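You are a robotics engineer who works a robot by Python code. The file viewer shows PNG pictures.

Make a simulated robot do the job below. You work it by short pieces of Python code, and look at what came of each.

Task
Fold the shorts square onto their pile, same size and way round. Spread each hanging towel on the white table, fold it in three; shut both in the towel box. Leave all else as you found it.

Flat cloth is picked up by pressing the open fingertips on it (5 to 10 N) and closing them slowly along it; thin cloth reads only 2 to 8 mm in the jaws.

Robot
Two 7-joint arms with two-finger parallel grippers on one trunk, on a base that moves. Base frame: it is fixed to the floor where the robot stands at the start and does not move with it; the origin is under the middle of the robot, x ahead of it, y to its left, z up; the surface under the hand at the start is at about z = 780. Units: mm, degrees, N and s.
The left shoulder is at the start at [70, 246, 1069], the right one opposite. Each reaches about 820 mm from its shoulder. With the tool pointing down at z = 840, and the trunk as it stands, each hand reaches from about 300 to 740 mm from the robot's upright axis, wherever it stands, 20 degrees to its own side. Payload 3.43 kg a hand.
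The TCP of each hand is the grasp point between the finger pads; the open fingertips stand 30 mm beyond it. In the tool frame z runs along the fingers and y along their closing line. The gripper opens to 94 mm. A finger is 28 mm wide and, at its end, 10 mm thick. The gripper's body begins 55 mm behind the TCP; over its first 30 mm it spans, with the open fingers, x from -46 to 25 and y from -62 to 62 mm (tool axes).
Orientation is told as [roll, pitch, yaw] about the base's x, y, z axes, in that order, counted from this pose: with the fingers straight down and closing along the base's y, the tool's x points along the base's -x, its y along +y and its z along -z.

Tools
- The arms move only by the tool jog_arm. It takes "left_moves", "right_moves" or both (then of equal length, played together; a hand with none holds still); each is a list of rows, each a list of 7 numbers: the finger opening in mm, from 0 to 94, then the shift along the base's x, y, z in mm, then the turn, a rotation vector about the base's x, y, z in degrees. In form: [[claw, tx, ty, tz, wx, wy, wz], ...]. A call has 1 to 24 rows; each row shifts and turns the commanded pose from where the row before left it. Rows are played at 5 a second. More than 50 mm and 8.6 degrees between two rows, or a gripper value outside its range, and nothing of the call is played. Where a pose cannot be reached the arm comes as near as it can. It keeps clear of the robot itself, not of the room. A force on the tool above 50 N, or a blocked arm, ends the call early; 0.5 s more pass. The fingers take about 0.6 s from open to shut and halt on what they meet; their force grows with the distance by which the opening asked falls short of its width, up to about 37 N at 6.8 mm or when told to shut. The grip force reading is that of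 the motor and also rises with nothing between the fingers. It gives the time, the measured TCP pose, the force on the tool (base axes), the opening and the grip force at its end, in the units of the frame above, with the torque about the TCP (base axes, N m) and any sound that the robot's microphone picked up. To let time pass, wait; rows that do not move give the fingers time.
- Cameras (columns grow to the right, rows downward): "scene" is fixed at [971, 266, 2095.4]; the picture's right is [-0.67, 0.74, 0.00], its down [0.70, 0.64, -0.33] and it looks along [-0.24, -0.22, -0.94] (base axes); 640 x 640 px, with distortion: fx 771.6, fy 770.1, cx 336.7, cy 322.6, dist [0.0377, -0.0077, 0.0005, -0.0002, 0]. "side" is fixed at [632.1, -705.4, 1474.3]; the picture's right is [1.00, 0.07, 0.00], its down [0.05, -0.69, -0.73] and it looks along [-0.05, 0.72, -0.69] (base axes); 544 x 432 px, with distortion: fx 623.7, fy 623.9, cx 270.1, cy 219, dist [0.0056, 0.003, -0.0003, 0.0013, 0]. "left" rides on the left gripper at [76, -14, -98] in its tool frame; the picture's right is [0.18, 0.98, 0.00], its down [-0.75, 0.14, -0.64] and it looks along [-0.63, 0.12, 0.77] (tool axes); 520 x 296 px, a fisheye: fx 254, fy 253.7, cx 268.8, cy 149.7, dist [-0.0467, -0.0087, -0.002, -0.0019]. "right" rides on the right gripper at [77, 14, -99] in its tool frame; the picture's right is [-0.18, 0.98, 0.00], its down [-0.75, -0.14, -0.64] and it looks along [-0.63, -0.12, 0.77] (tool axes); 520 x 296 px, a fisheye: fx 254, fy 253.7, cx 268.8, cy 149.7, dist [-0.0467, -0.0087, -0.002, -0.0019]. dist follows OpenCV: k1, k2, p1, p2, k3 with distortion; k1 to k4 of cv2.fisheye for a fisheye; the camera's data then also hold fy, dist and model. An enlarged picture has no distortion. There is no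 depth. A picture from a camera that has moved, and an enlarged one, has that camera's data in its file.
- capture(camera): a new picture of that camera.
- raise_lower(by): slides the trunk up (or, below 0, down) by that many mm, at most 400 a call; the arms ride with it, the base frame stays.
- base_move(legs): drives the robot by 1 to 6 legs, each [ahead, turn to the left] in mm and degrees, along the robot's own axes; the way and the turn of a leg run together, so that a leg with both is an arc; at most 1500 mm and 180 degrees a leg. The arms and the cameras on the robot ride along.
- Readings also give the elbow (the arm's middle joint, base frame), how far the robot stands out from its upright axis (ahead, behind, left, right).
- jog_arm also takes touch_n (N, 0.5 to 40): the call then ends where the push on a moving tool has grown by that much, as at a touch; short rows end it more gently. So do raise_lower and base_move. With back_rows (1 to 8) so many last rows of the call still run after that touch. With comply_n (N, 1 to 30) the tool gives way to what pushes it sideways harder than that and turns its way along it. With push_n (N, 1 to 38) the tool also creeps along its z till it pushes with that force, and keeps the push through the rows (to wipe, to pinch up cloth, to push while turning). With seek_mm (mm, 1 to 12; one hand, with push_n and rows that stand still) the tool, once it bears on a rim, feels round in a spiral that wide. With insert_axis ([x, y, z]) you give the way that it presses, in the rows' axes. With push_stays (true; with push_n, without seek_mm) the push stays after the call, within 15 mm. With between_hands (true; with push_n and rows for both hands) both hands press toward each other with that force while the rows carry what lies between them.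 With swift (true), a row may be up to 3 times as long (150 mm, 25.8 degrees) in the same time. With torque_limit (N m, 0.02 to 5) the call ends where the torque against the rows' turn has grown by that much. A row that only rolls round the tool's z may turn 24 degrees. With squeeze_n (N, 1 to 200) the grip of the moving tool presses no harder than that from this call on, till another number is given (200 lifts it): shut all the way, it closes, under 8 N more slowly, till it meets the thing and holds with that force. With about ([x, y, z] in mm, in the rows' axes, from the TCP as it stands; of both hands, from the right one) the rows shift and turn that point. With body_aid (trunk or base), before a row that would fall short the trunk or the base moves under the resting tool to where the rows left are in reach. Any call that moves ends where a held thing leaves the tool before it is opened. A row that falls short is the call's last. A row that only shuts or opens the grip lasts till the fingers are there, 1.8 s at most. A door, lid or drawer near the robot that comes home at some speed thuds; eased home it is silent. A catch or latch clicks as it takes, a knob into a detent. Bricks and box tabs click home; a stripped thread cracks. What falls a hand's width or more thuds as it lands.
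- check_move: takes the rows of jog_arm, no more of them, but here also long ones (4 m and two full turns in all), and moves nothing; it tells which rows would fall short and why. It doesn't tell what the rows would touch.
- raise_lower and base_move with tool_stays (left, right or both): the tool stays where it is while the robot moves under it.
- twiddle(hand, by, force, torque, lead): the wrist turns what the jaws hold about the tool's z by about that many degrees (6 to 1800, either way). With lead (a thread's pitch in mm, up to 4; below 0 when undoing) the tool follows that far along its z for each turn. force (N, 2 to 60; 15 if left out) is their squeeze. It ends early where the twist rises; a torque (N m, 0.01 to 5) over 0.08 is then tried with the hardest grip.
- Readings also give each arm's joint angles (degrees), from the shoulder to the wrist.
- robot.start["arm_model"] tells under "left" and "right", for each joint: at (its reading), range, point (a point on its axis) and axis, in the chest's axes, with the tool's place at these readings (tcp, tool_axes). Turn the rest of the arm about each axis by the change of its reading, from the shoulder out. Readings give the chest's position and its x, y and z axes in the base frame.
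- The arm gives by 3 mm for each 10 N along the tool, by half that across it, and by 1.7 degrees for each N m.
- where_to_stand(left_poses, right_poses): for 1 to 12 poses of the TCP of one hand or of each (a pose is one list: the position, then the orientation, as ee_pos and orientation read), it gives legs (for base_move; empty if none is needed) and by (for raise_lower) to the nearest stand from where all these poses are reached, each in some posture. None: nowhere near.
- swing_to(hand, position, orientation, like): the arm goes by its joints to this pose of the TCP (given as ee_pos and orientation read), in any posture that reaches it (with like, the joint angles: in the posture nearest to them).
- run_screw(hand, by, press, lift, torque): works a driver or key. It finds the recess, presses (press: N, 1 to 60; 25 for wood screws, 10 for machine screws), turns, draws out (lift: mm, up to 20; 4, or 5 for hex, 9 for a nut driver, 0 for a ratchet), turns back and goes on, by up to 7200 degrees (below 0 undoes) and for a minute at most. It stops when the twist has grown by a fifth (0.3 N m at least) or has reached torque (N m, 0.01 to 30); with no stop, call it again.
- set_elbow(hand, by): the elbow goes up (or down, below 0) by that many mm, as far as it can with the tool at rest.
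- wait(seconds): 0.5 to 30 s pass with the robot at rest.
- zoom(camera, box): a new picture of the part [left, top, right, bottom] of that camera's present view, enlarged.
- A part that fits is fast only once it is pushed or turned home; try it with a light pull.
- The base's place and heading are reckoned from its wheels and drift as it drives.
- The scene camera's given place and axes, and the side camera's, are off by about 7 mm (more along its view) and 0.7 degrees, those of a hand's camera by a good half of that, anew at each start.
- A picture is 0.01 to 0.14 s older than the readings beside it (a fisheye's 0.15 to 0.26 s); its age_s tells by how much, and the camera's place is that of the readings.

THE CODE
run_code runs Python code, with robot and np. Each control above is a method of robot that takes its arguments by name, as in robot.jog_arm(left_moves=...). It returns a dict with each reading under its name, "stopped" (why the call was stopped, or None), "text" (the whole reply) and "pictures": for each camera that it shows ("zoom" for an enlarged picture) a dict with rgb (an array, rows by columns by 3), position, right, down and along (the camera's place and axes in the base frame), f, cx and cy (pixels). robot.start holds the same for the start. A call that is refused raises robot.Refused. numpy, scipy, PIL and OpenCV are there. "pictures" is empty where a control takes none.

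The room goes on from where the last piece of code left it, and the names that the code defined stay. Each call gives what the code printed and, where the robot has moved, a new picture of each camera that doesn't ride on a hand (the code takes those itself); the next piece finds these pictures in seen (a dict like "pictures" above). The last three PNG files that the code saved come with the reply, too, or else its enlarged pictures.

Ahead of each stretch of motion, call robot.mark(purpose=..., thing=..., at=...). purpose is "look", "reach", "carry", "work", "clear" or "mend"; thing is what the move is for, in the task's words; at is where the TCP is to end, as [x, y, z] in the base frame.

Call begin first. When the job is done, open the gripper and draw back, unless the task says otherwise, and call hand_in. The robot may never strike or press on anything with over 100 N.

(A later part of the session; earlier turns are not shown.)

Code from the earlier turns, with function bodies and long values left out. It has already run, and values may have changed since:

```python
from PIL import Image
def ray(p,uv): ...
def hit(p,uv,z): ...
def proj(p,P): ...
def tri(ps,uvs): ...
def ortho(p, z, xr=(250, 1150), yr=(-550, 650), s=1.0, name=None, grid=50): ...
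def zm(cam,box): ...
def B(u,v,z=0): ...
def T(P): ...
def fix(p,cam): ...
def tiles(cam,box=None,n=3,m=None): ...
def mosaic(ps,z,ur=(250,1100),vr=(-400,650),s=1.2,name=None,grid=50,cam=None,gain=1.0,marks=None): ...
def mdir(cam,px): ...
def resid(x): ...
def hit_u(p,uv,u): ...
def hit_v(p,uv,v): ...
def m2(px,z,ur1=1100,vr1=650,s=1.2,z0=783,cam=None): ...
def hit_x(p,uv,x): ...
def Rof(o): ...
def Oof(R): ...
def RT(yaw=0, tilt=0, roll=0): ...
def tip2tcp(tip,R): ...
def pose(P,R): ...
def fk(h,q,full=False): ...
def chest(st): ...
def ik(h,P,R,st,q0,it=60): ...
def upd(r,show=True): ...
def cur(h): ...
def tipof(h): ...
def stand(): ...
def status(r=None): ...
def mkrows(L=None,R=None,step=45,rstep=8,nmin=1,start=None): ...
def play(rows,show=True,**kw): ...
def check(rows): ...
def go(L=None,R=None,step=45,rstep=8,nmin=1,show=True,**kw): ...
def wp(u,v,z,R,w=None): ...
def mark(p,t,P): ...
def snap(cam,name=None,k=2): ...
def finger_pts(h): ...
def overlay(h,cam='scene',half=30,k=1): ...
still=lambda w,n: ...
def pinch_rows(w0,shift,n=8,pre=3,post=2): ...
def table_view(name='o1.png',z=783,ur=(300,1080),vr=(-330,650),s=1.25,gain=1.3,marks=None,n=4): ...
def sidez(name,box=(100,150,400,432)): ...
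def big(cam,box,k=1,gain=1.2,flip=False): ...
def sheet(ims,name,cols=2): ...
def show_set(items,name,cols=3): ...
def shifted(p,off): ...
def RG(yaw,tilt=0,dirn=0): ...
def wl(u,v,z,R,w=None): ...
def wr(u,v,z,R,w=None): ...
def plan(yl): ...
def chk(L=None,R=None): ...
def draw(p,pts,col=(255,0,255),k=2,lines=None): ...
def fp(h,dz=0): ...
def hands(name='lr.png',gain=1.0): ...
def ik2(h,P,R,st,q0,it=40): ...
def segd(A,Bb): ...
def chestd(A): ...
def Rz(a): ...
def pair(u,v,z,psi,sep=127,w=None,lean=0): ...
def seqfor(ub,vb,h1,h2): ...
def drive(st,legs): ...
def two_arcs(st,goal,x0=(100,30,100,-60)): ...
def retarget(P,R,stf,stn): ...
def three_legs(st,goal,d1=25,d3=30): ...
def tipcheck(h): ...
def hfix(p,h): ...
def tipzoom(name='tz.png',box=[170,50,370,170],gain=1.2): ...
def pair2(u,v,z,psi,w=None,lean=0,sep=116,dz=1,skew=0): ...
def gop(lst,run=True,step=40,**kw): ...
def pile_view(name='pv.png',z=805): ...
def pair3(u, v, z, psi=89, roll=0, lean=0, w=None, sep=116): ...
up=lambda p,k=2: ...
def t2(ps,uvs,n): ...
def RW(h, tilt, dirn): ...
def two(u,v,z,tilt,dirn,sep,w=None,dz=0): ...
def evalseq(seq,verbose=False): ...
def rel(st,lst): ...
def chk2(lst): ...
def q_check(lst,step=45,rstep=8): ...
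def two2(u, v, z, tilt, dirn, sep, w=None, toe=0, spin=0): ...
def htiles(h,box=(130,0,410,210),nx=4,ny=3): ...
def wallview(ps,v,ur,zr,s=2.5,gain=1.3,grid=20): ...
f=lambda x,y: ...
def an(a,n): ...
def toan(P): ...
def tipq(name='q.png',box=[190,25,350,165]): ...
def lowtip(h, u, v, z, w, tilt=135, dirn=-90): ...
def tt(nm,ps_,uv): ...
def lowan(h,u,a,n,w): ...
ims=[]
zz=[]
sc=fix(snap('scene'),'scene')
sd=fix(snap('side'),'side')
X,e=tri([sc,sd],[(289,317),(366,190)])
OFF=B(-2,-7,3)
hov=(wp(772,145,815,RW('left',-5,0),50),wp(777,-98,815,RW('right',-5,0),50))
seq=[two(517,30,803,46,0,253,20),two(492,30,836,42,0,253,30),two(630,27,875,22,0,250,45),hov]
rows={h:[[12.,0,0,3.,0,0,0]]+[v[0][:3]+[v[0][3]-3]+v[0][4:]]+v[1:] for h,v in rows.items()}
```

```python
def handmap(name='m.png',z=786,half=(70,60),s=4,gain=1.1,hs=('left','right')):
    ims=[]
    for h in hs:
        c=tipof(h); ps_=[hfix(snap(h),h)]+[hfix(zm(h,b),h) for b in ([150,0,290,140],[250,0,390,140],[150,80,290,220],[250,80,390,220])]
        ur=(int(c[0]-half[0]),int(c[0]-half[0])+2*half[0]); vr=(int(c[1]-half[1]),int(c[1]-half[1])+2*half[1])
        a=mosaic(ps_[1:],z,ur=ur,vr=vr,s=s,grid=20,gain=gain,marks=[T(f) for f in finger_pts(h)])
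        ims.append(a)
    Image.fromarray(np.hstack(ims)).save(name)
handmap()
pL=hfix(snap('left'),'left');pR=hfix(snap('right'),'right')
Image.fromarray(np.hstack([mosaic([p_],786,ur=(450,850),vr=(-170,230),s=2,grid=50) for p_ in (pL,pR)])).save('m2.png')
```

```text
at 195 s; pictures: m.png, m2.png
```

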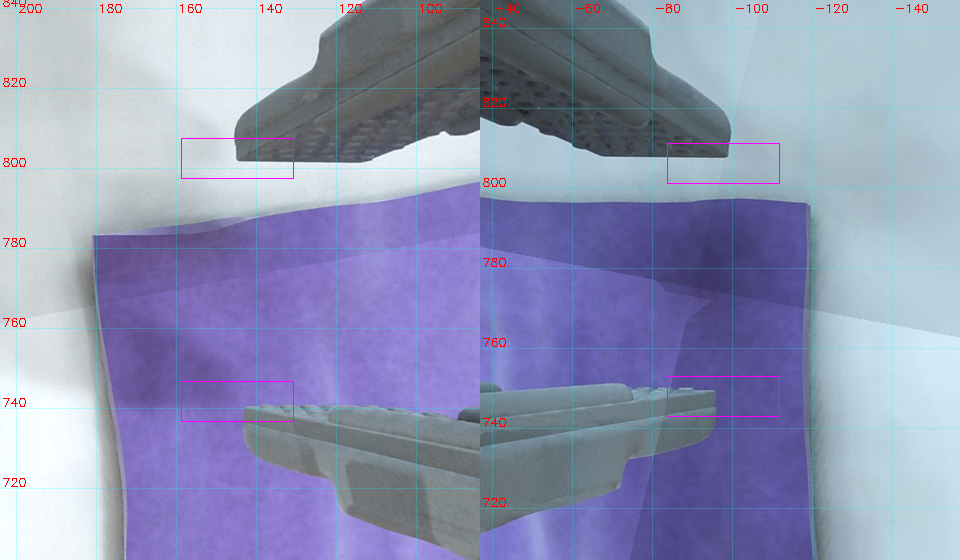

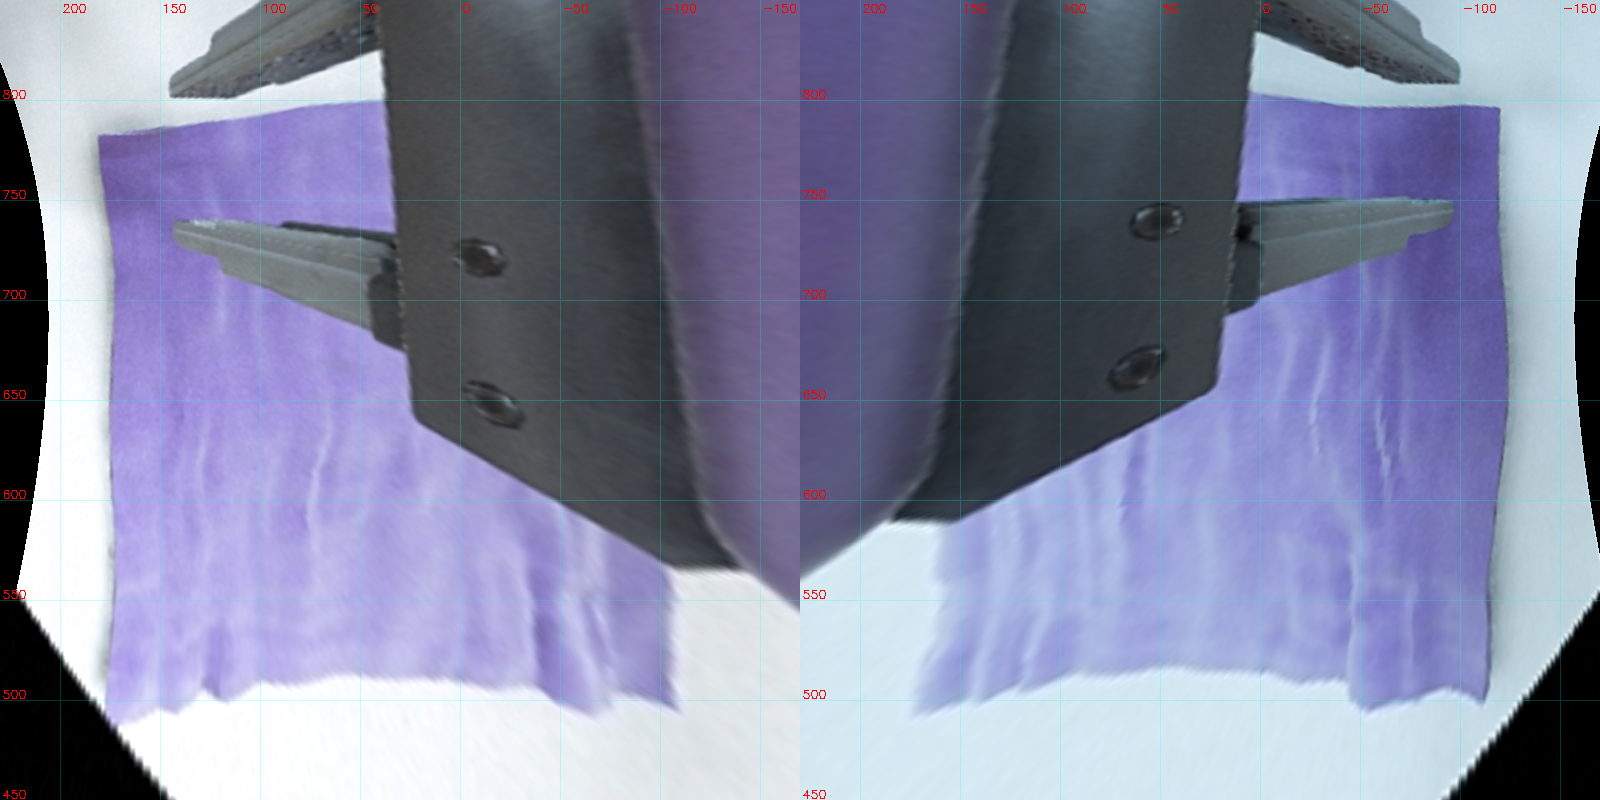

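```python
L=wp(773,151,792,RW('left',-5,0),44); R_=wp(782,-93,792,RW('right',-5,0),44)
mark('reach','far edge of lilac towel',L[0])
r=go([L],[R_],step=24,show=False)
dn=lambda w,n=4,s=4:[[float(w),0,0,-float(s),0,0,0] for _ in range(n)]
r=play({'left':dn(44),'right':dn(44)},touch_n=4); print(r['stopped'])
tipq(box=[170,25,370,185])
```

```text
STOPPED: stopped in row 4 (left hand): the force on the tool changed by as much as was asked; the commanded pose now lies on the row's line, as far along as the tool got
l tip [772.6 150.7 783. ] o [ -5.1  -0.2 -90. ] w 43.9 g 0.2 F [0.4 0.2 0.9] q [ 88  14  44  65 -47 -59 -31]
r tip [782.2 -92.3 783.1] o [ 4.9  0.1 89.8] w 44.5 g 0.2 F [-0.4  0.3  0.4] q [ 85   6  43  54 -42 -63 -37]
stand (np.float64(230.4), np.float64(38.0), np.float64(-2.6), 1254.9) t 197.3 []
stopped in row 4 (left hand): the force on the tool changed by as much as was asked; the commanded pose now lies on the row's line, as far along as the tool got
at 197 s; pictures: scene, side, q.png
```

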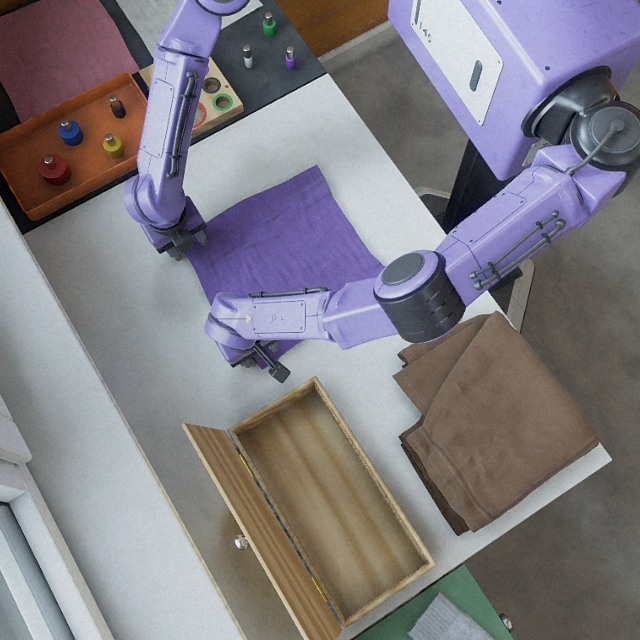

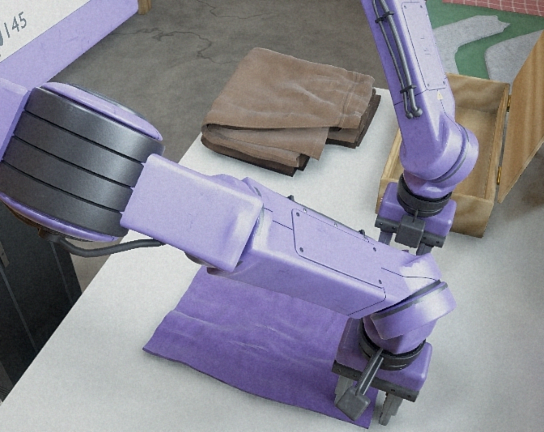

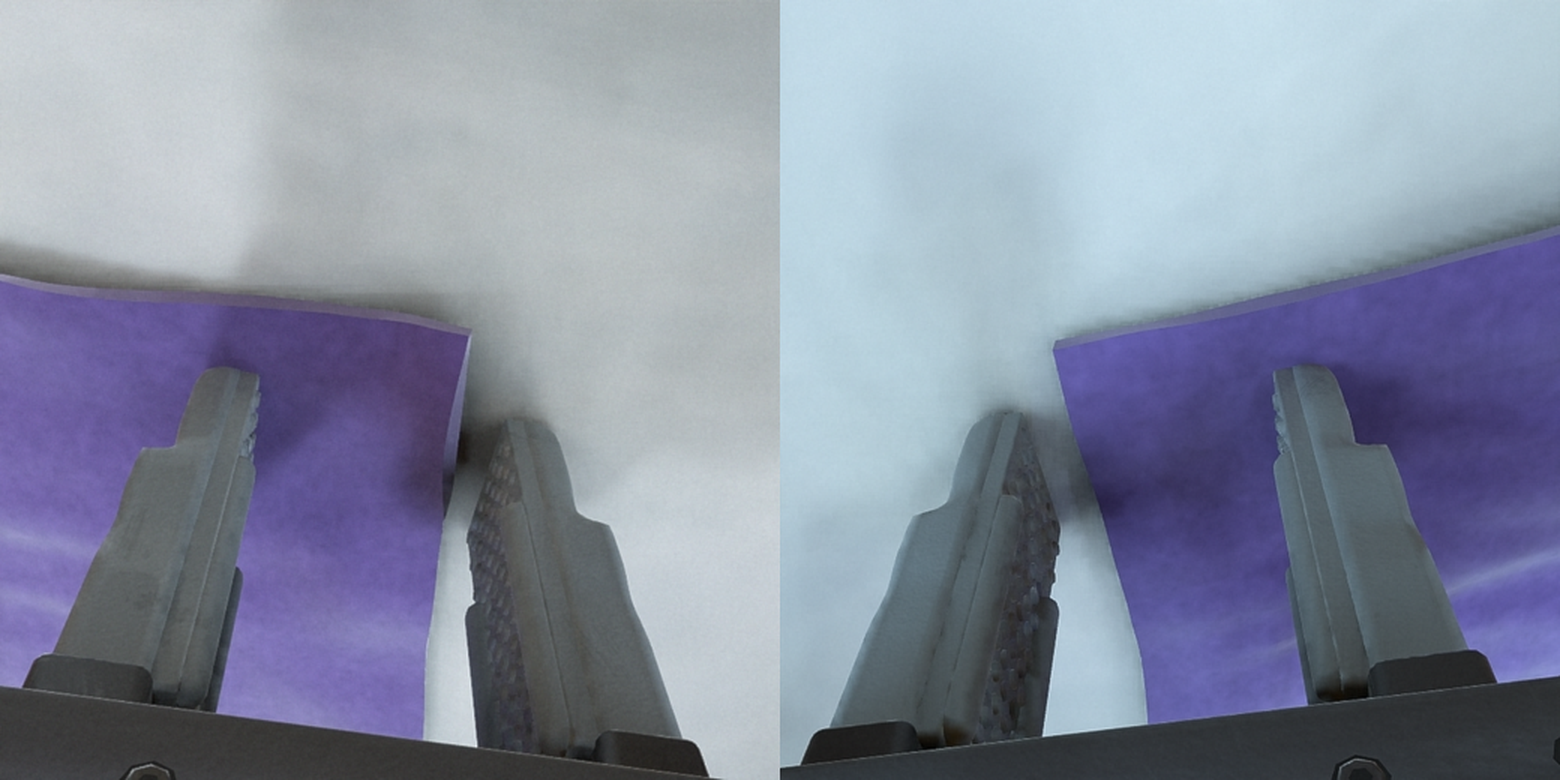

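```python
mark('reach','far edge of lilac towel',cur('left')[0]+B(-18,0,0))
pr_=pinch_rows(44,B(-18,0,0),n=7,pre=2,post=2)
r=play({'left':pr_,'right':pr_},push_n=7)
tipq(box=[170,25,370,185])
```

```text
l tip [755.4 151.  782.8] o [ -4.9   0.1 -89.9] w 8.7 g 16.3 F [3.1 0.5 6.8] q [ 90  14  41  71 -50 -56 -28]
r tip [763.8 -91.4 783.4] o [ 4.9  0.1 89.8] w 7.4 g 12.7 F [1.7 0.4 5.5] q [ 88   7  42  61 -44 -60 -35]
stand (np.float64(229.7), np.float64(38.0), np.float64(-2.6), 1255.1) t 199.9 []
at 200 s; pictures: scene, side, q.png
```

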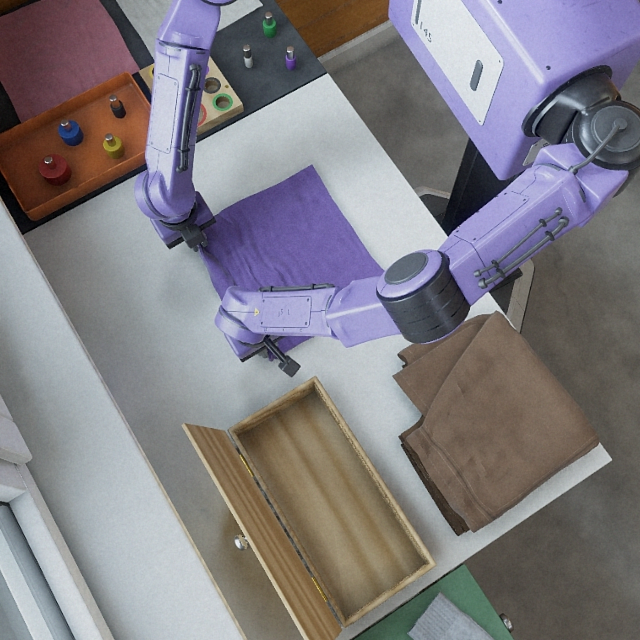

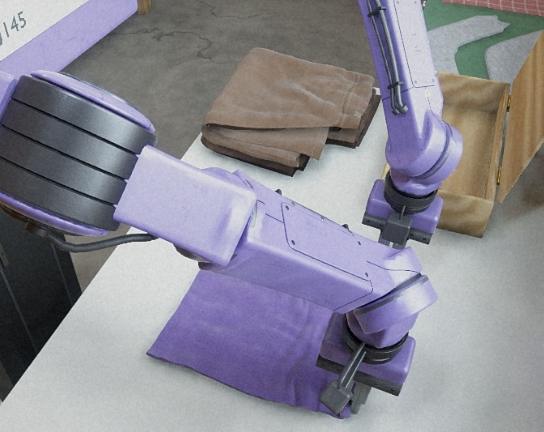

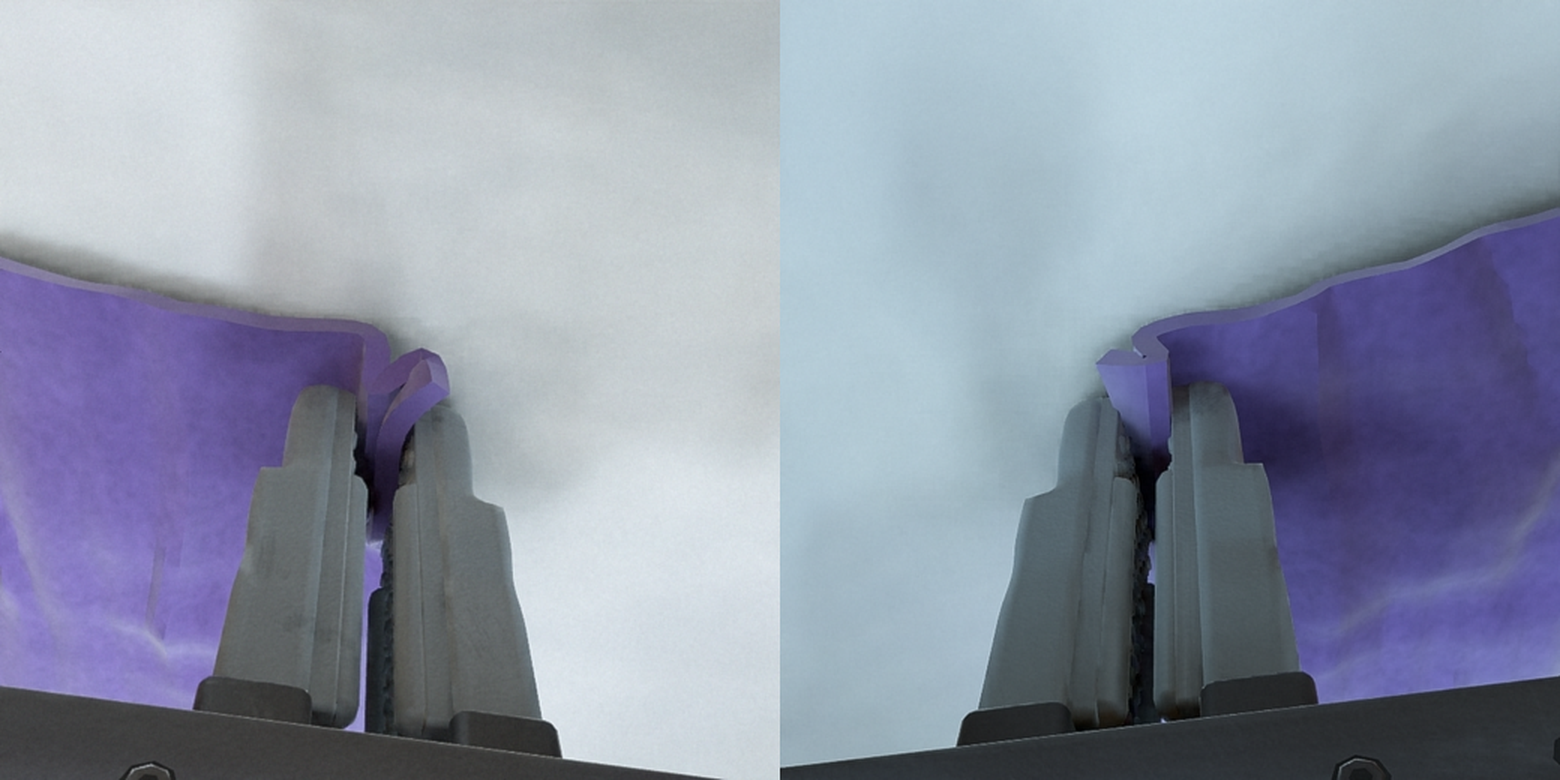

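```python
def towel_view(name='o1.png',z=786,ur=(440,840),vr=(-180,220),s=2.4,gain=1.1,side=True,marks=None):
    cs=[B(u,v,z) for u in ur for v in vr]; p0=fix(snap('scene'),'scene'); uv=proj(p0,np.array(cs)); box=[max(0,uv[:,0].min()),max(0,uv[:,1].min()),min(640,uv[:,0].max()),min(640,uv[:,1].max())]
    t=tiles('scene',box=[int(b) for b in box],n=3); a=mosaic(t,z,ur=ur,vr=vr,s=s,cam='scene',gain=gain,marks=marks,grid=25)
    if side:
        p0=fix(snap('side'),'side'); uv=proj(p0,np.array(cs)); box=[max(0,uv[:,0].min()),max(0,uv[:,1].min()),min(544,uv[:,0].max()),min(432,uv[:,1].max())]
        t2=tiles('side',box=[int(b) for b in box],n=2); a=np.hstack([a,mosaic(t2,z,ur=ur,vr=vr,s=s,cam='side',gain=gain,marks=marks,grid=25)])
    Image.fromarray(a).save(name)
towel_view(s=2.2)
```

```text
at 200 s; pictures: o1.png
```

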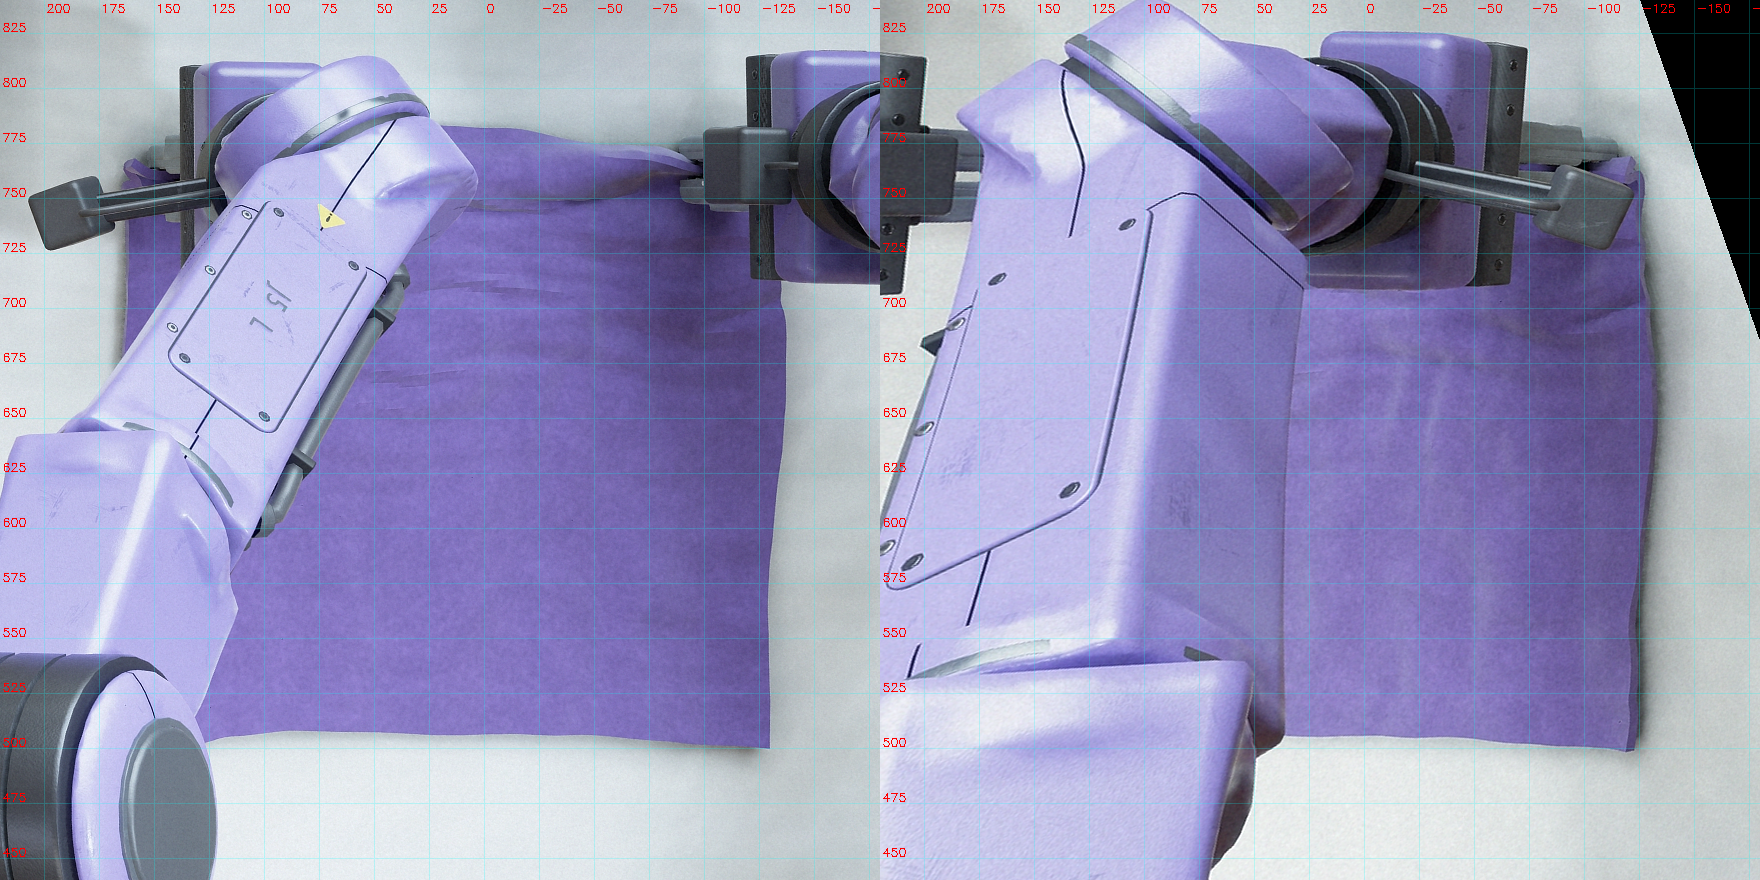

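```python
def pair(ul,ur_,z,tilt,vl,vr_,w=None,dirn=0): return (wp(ul,vl,z,RW('left',tilt,dirn),w),wp(ur_,vr_,z,RW('right',tilt,dirn),w))
seq=[pair(738,744,815,4,152,-93,0),pair(702,703,836,20,152,-93,0),pair(668,665,822,33,152,-93,0),pair(652,648,803,40,152,-93,0)]
mark('work','fold far third of lilac towel',seq[-1][0][0])
r=gop(seq,step=22)
towel_view(s=2.2); tipq(box=[150,0,390,200])
```

```text
10 rows: every row is in reach
l tip [650.5 151.6 800.2] o [ 39.8  -0.1 -90.4] w 6.5 g 7.0 F [-1.2  1.7  2.2] q [  94   12   27  119 -140  -79   82]
r tip [647.7 -93.3 799.9] o [-39.9   0.2  90.2] w 5.5 g 5.9 F [ 0.2 -2.2  2.2] q [  97    6   25  117 -141  -74   81]
stand (np.float64(230.4), np.float64(37.9), np.float64(-2.6), 1255.3) t 202.5 []
at 203 s; pictures: scene, side, o1.png, q.png
```

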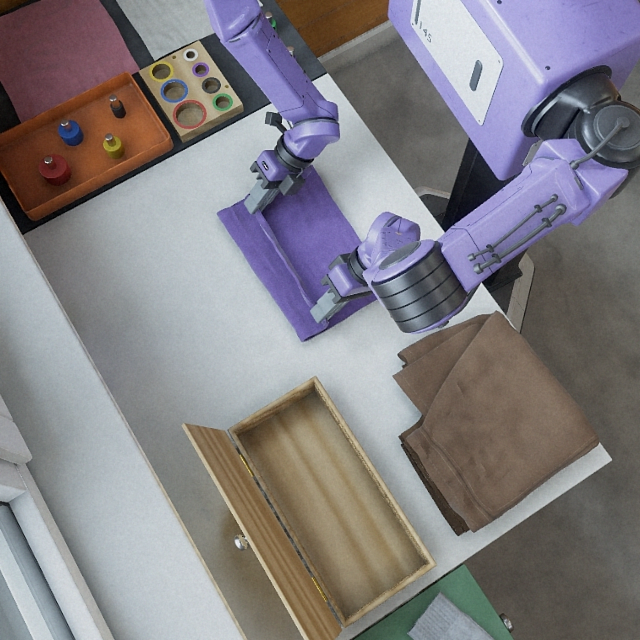

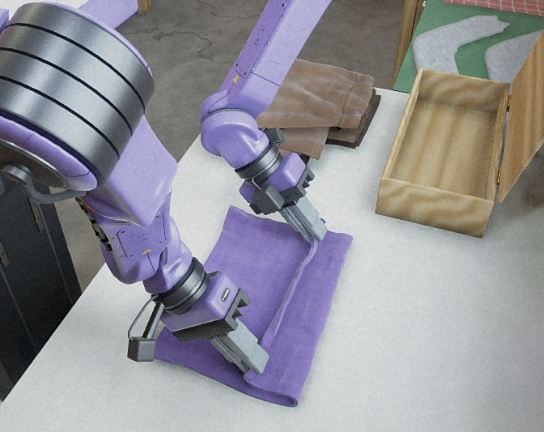

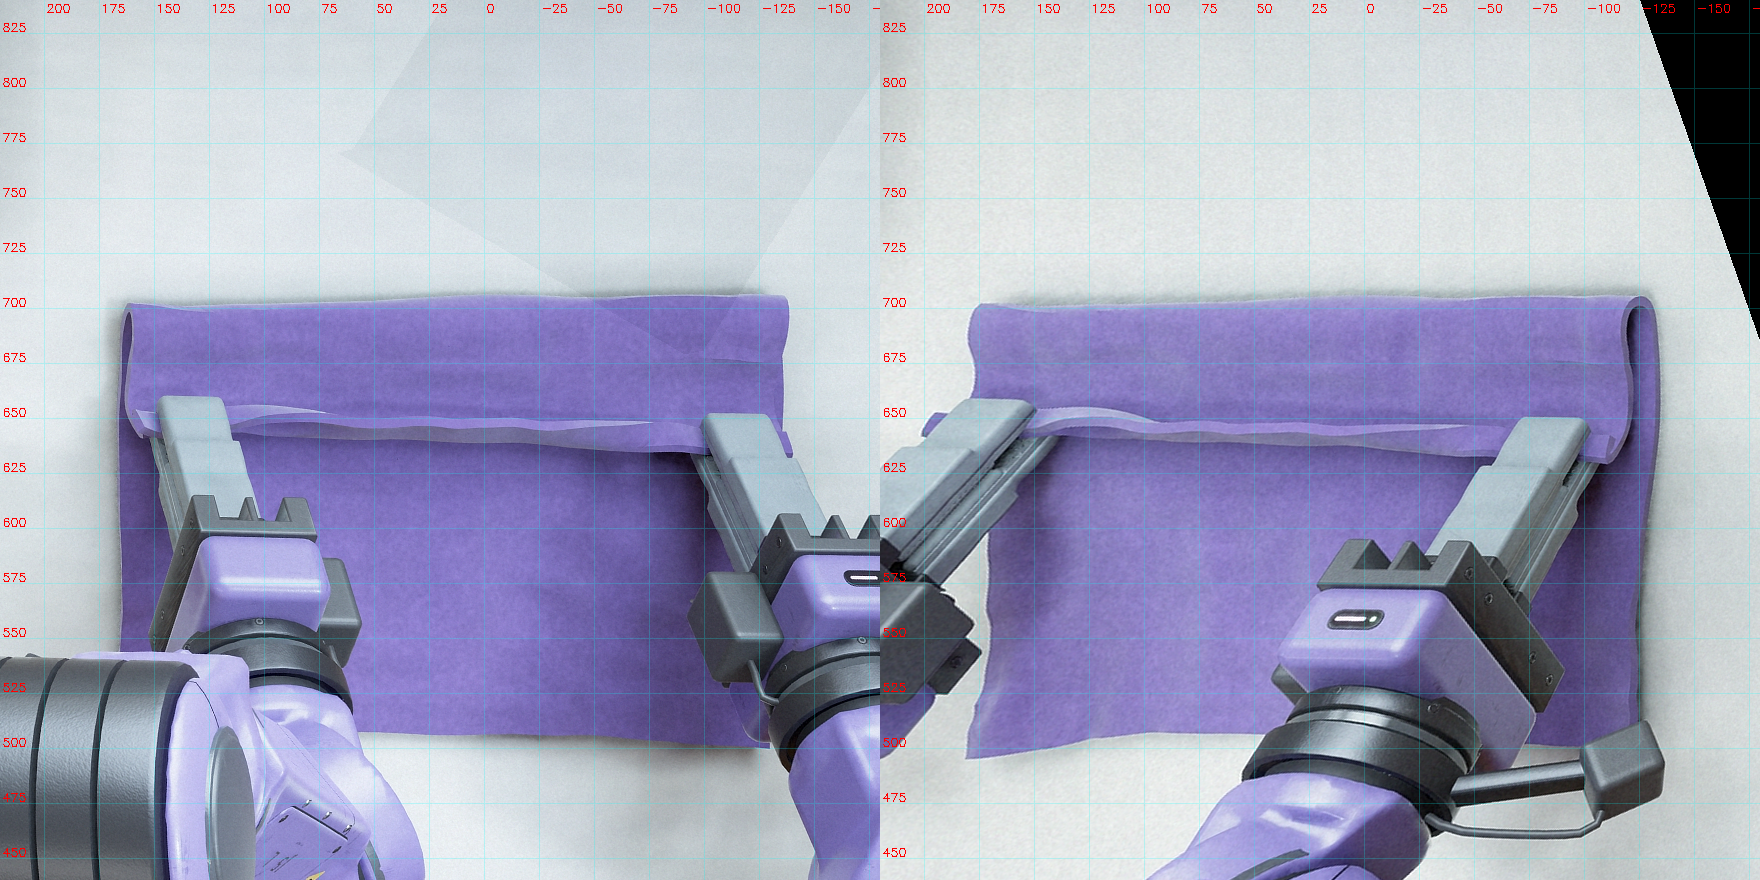

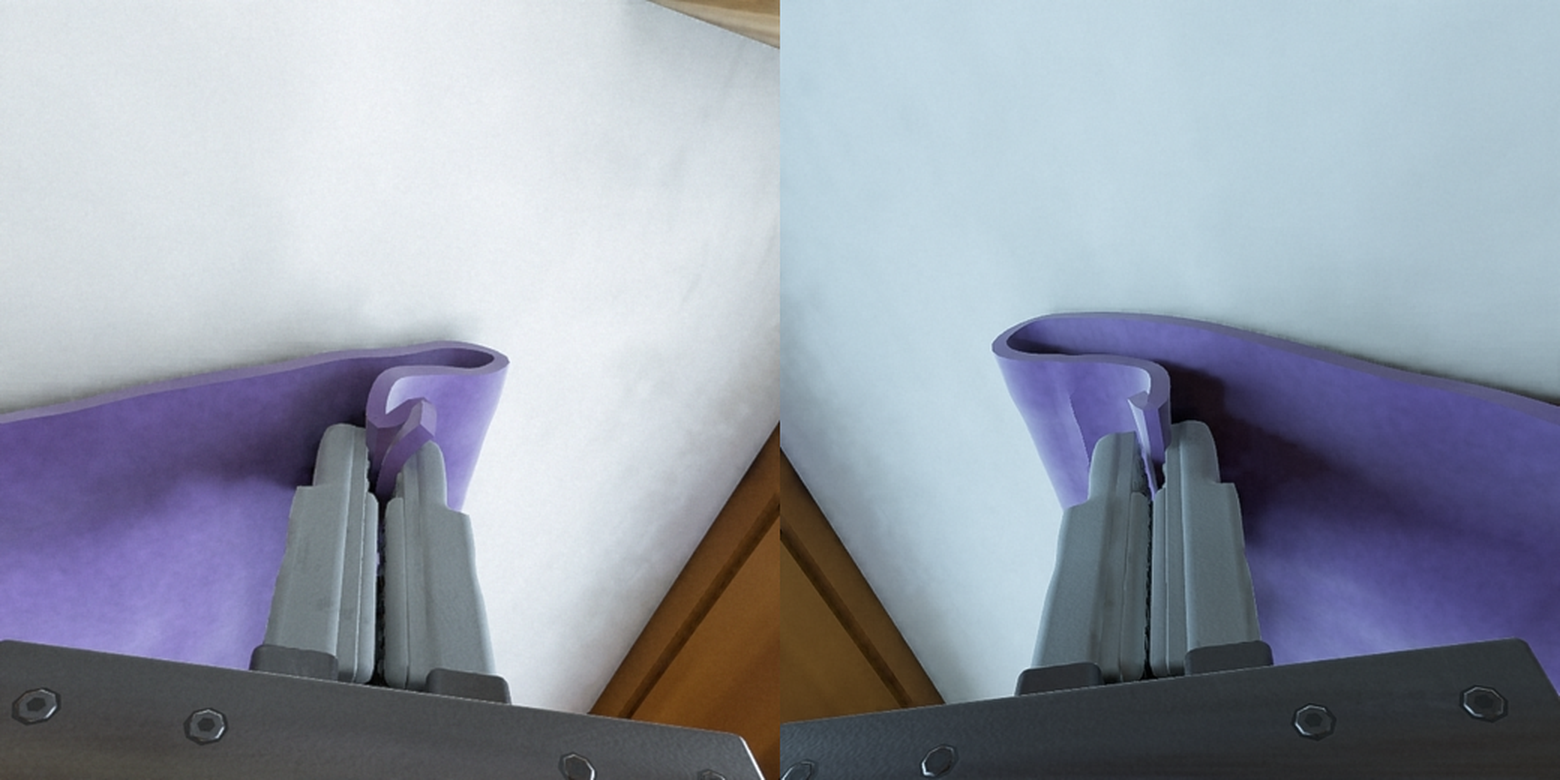

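```python
seq=[pair(648,645,803,28,152,-93,22),pair(644,641,801,3,152,-93,46)]
mark('clear','far hem of lilac towel',seq[-1][0][0])
r=gop(seq,step=22)
towel_view(s=2.2); tipq(box=[150,0,390,200])
```

```text
6 rows: every row is in reach
l tip [643.7 152.1 801. ] o [  3.3   0.1 -90. ] w 46.4 g 0.0 F [0.1 0.8 0.6] q [111   2  20 108 -82 -23  10]
r tip [640.6 -94.9 801.2] o [-3.1 -0.1 90. ] w 45.6 g 0.0 F [ 0.1 -0.4  0.3] q [112  -4  19 105 -71 -20  -3]
stand (np.float64(230.7), np.float64(37.6), np.float64(-2.6), 1254.8) t 205.3 []
at 205 s; pictures: scene, side, o1.png, q.png
```

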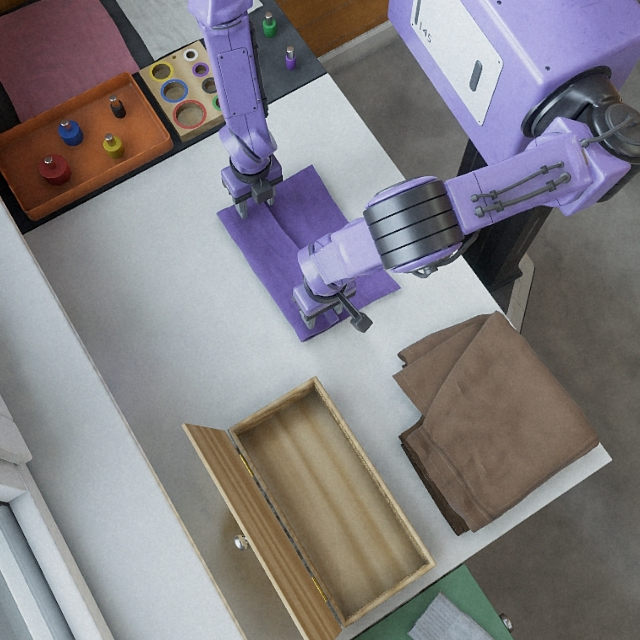

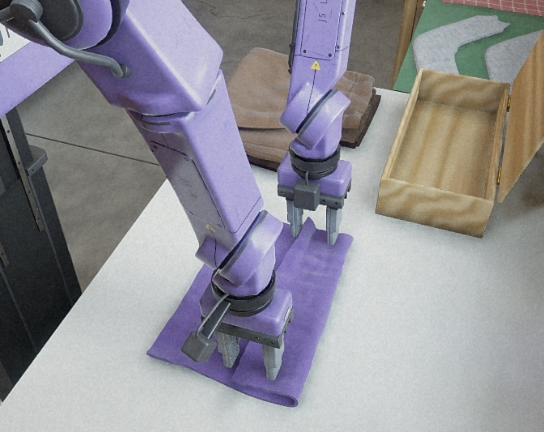

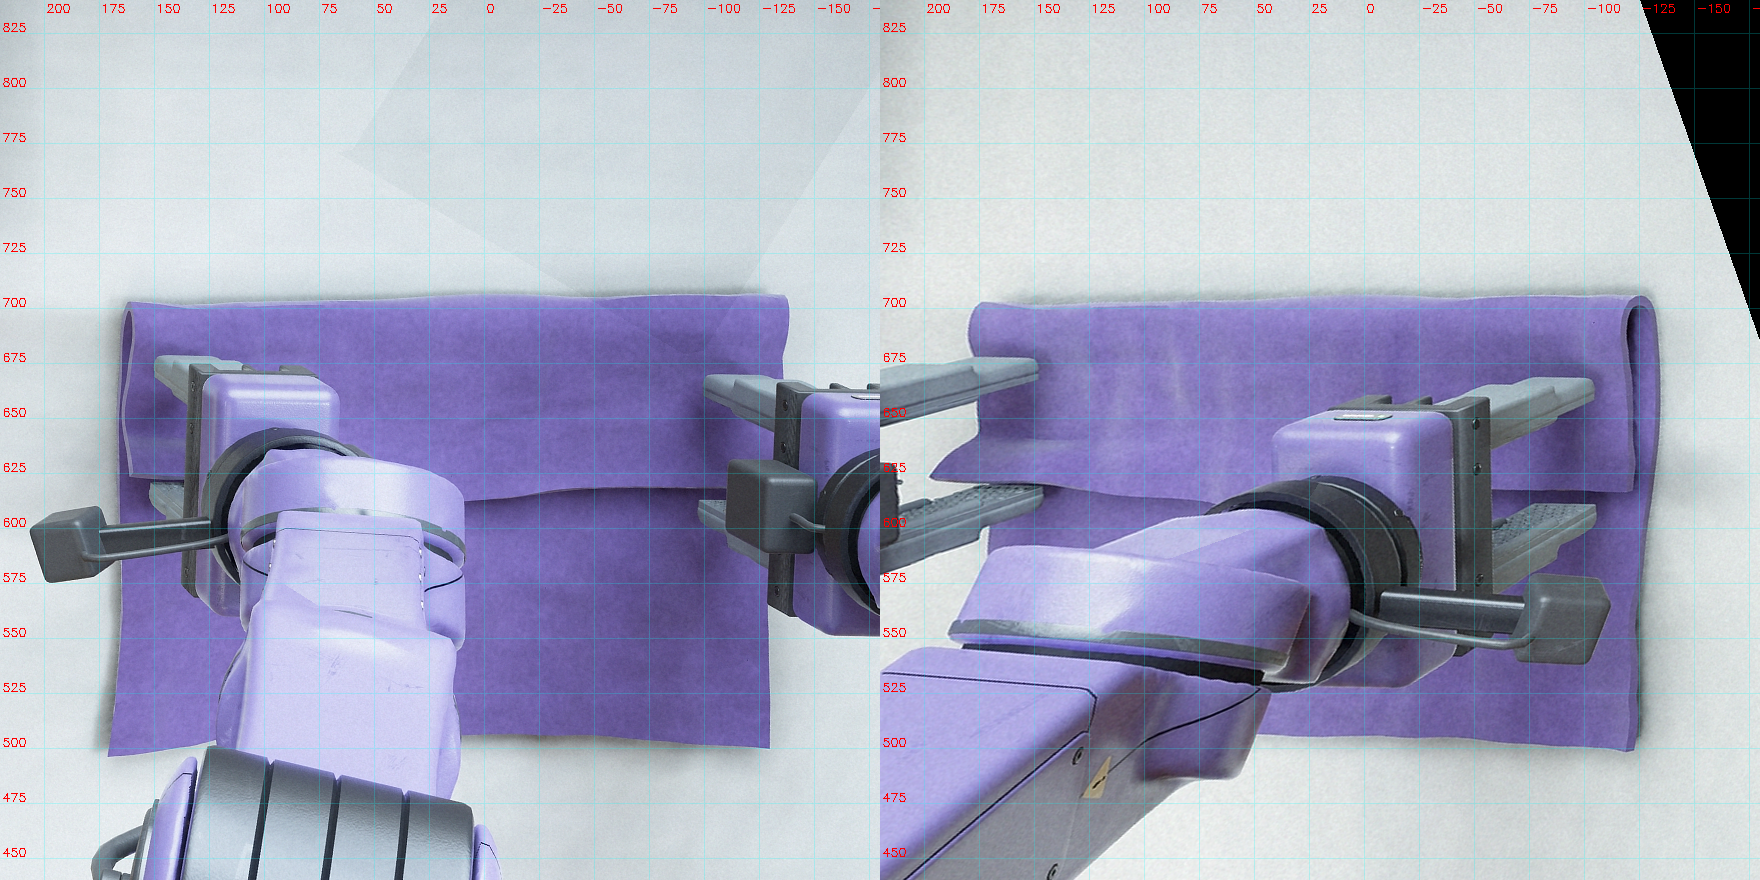

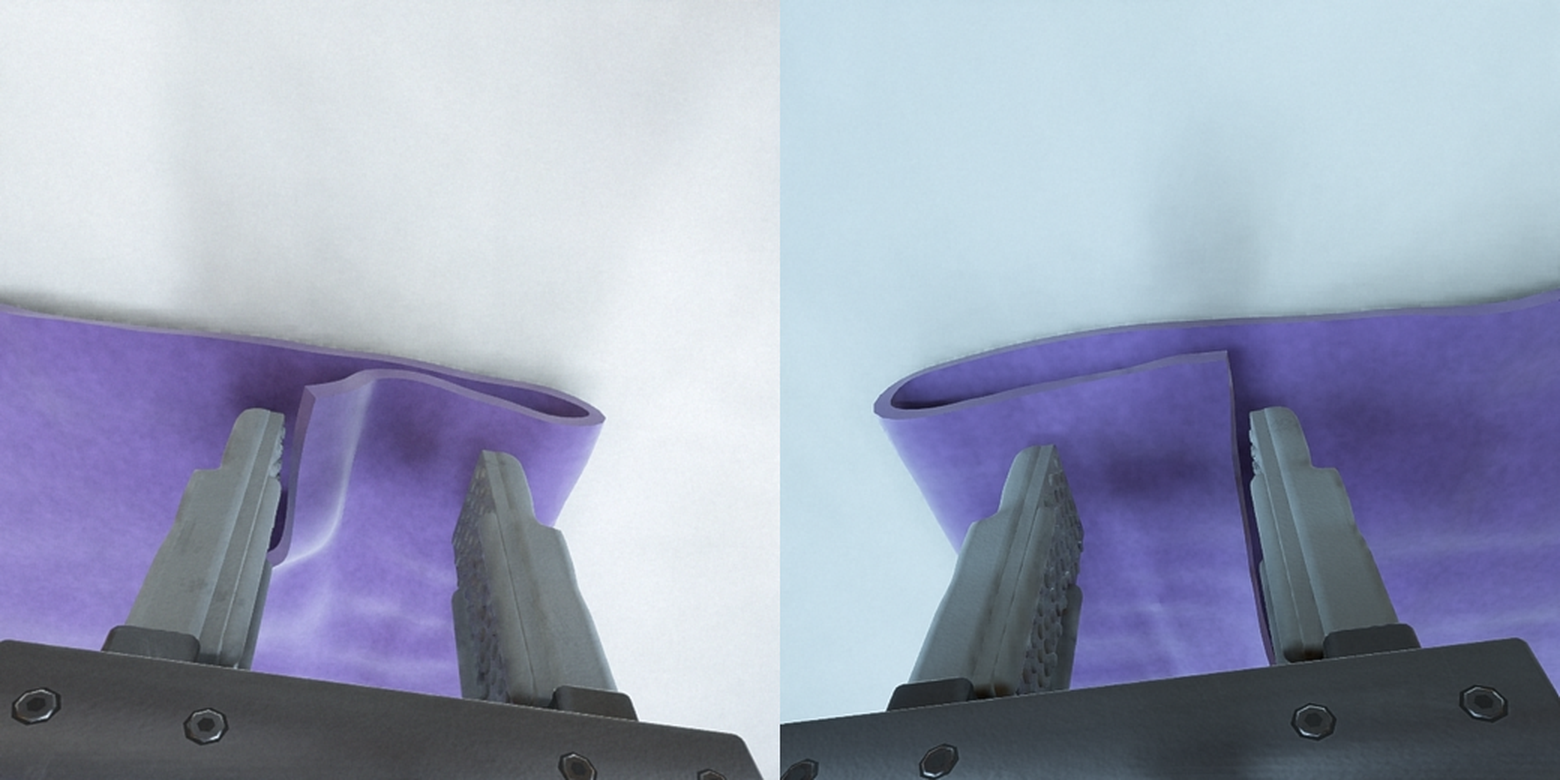

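```python
seq=[pair(615,614,806,4,152,-93,44),pair(535,538,808,5,151,-93,44),pair(512,517,792,5,151,-93,44)]
mark('reach','near edge of lilac towel',seq[-1][0][0])
r=gop(seq,step=35,show=False)
r=play({'left':dn(44),'right':dn(44)},touch_n=4)
towel_view(s=2.2); tipq(box=[170,25,370,185])
```

```text
5 rows: every row is in reach
STOPPED: stopped in row 4 (right hand): the force on the tool changed by as much as was asked; the commanded pose now lies on the row's line, as far along as the tool got
l tip [512.2 151.1 782.9] o [  4.8  -0.1 -90. ] w 43.3 g 0.0 F [0.2 0.5 1.4] q [ 103    5   25  126 -123  -43   62]
r tip [516.9 -92.8 782.8] o [-4.9  0.1 90.1] w 45.6 g 0.0 F [ 0.4 -0.4  1.2] q [ 106    0   23  124 -123  -36   58]
stand (np.float64(230.3), np.float64(37.9), np.float64(-2.6), 1254.0) t 208.5 []
at 208 s; pictures: scene, side, o1.png, q.png
```

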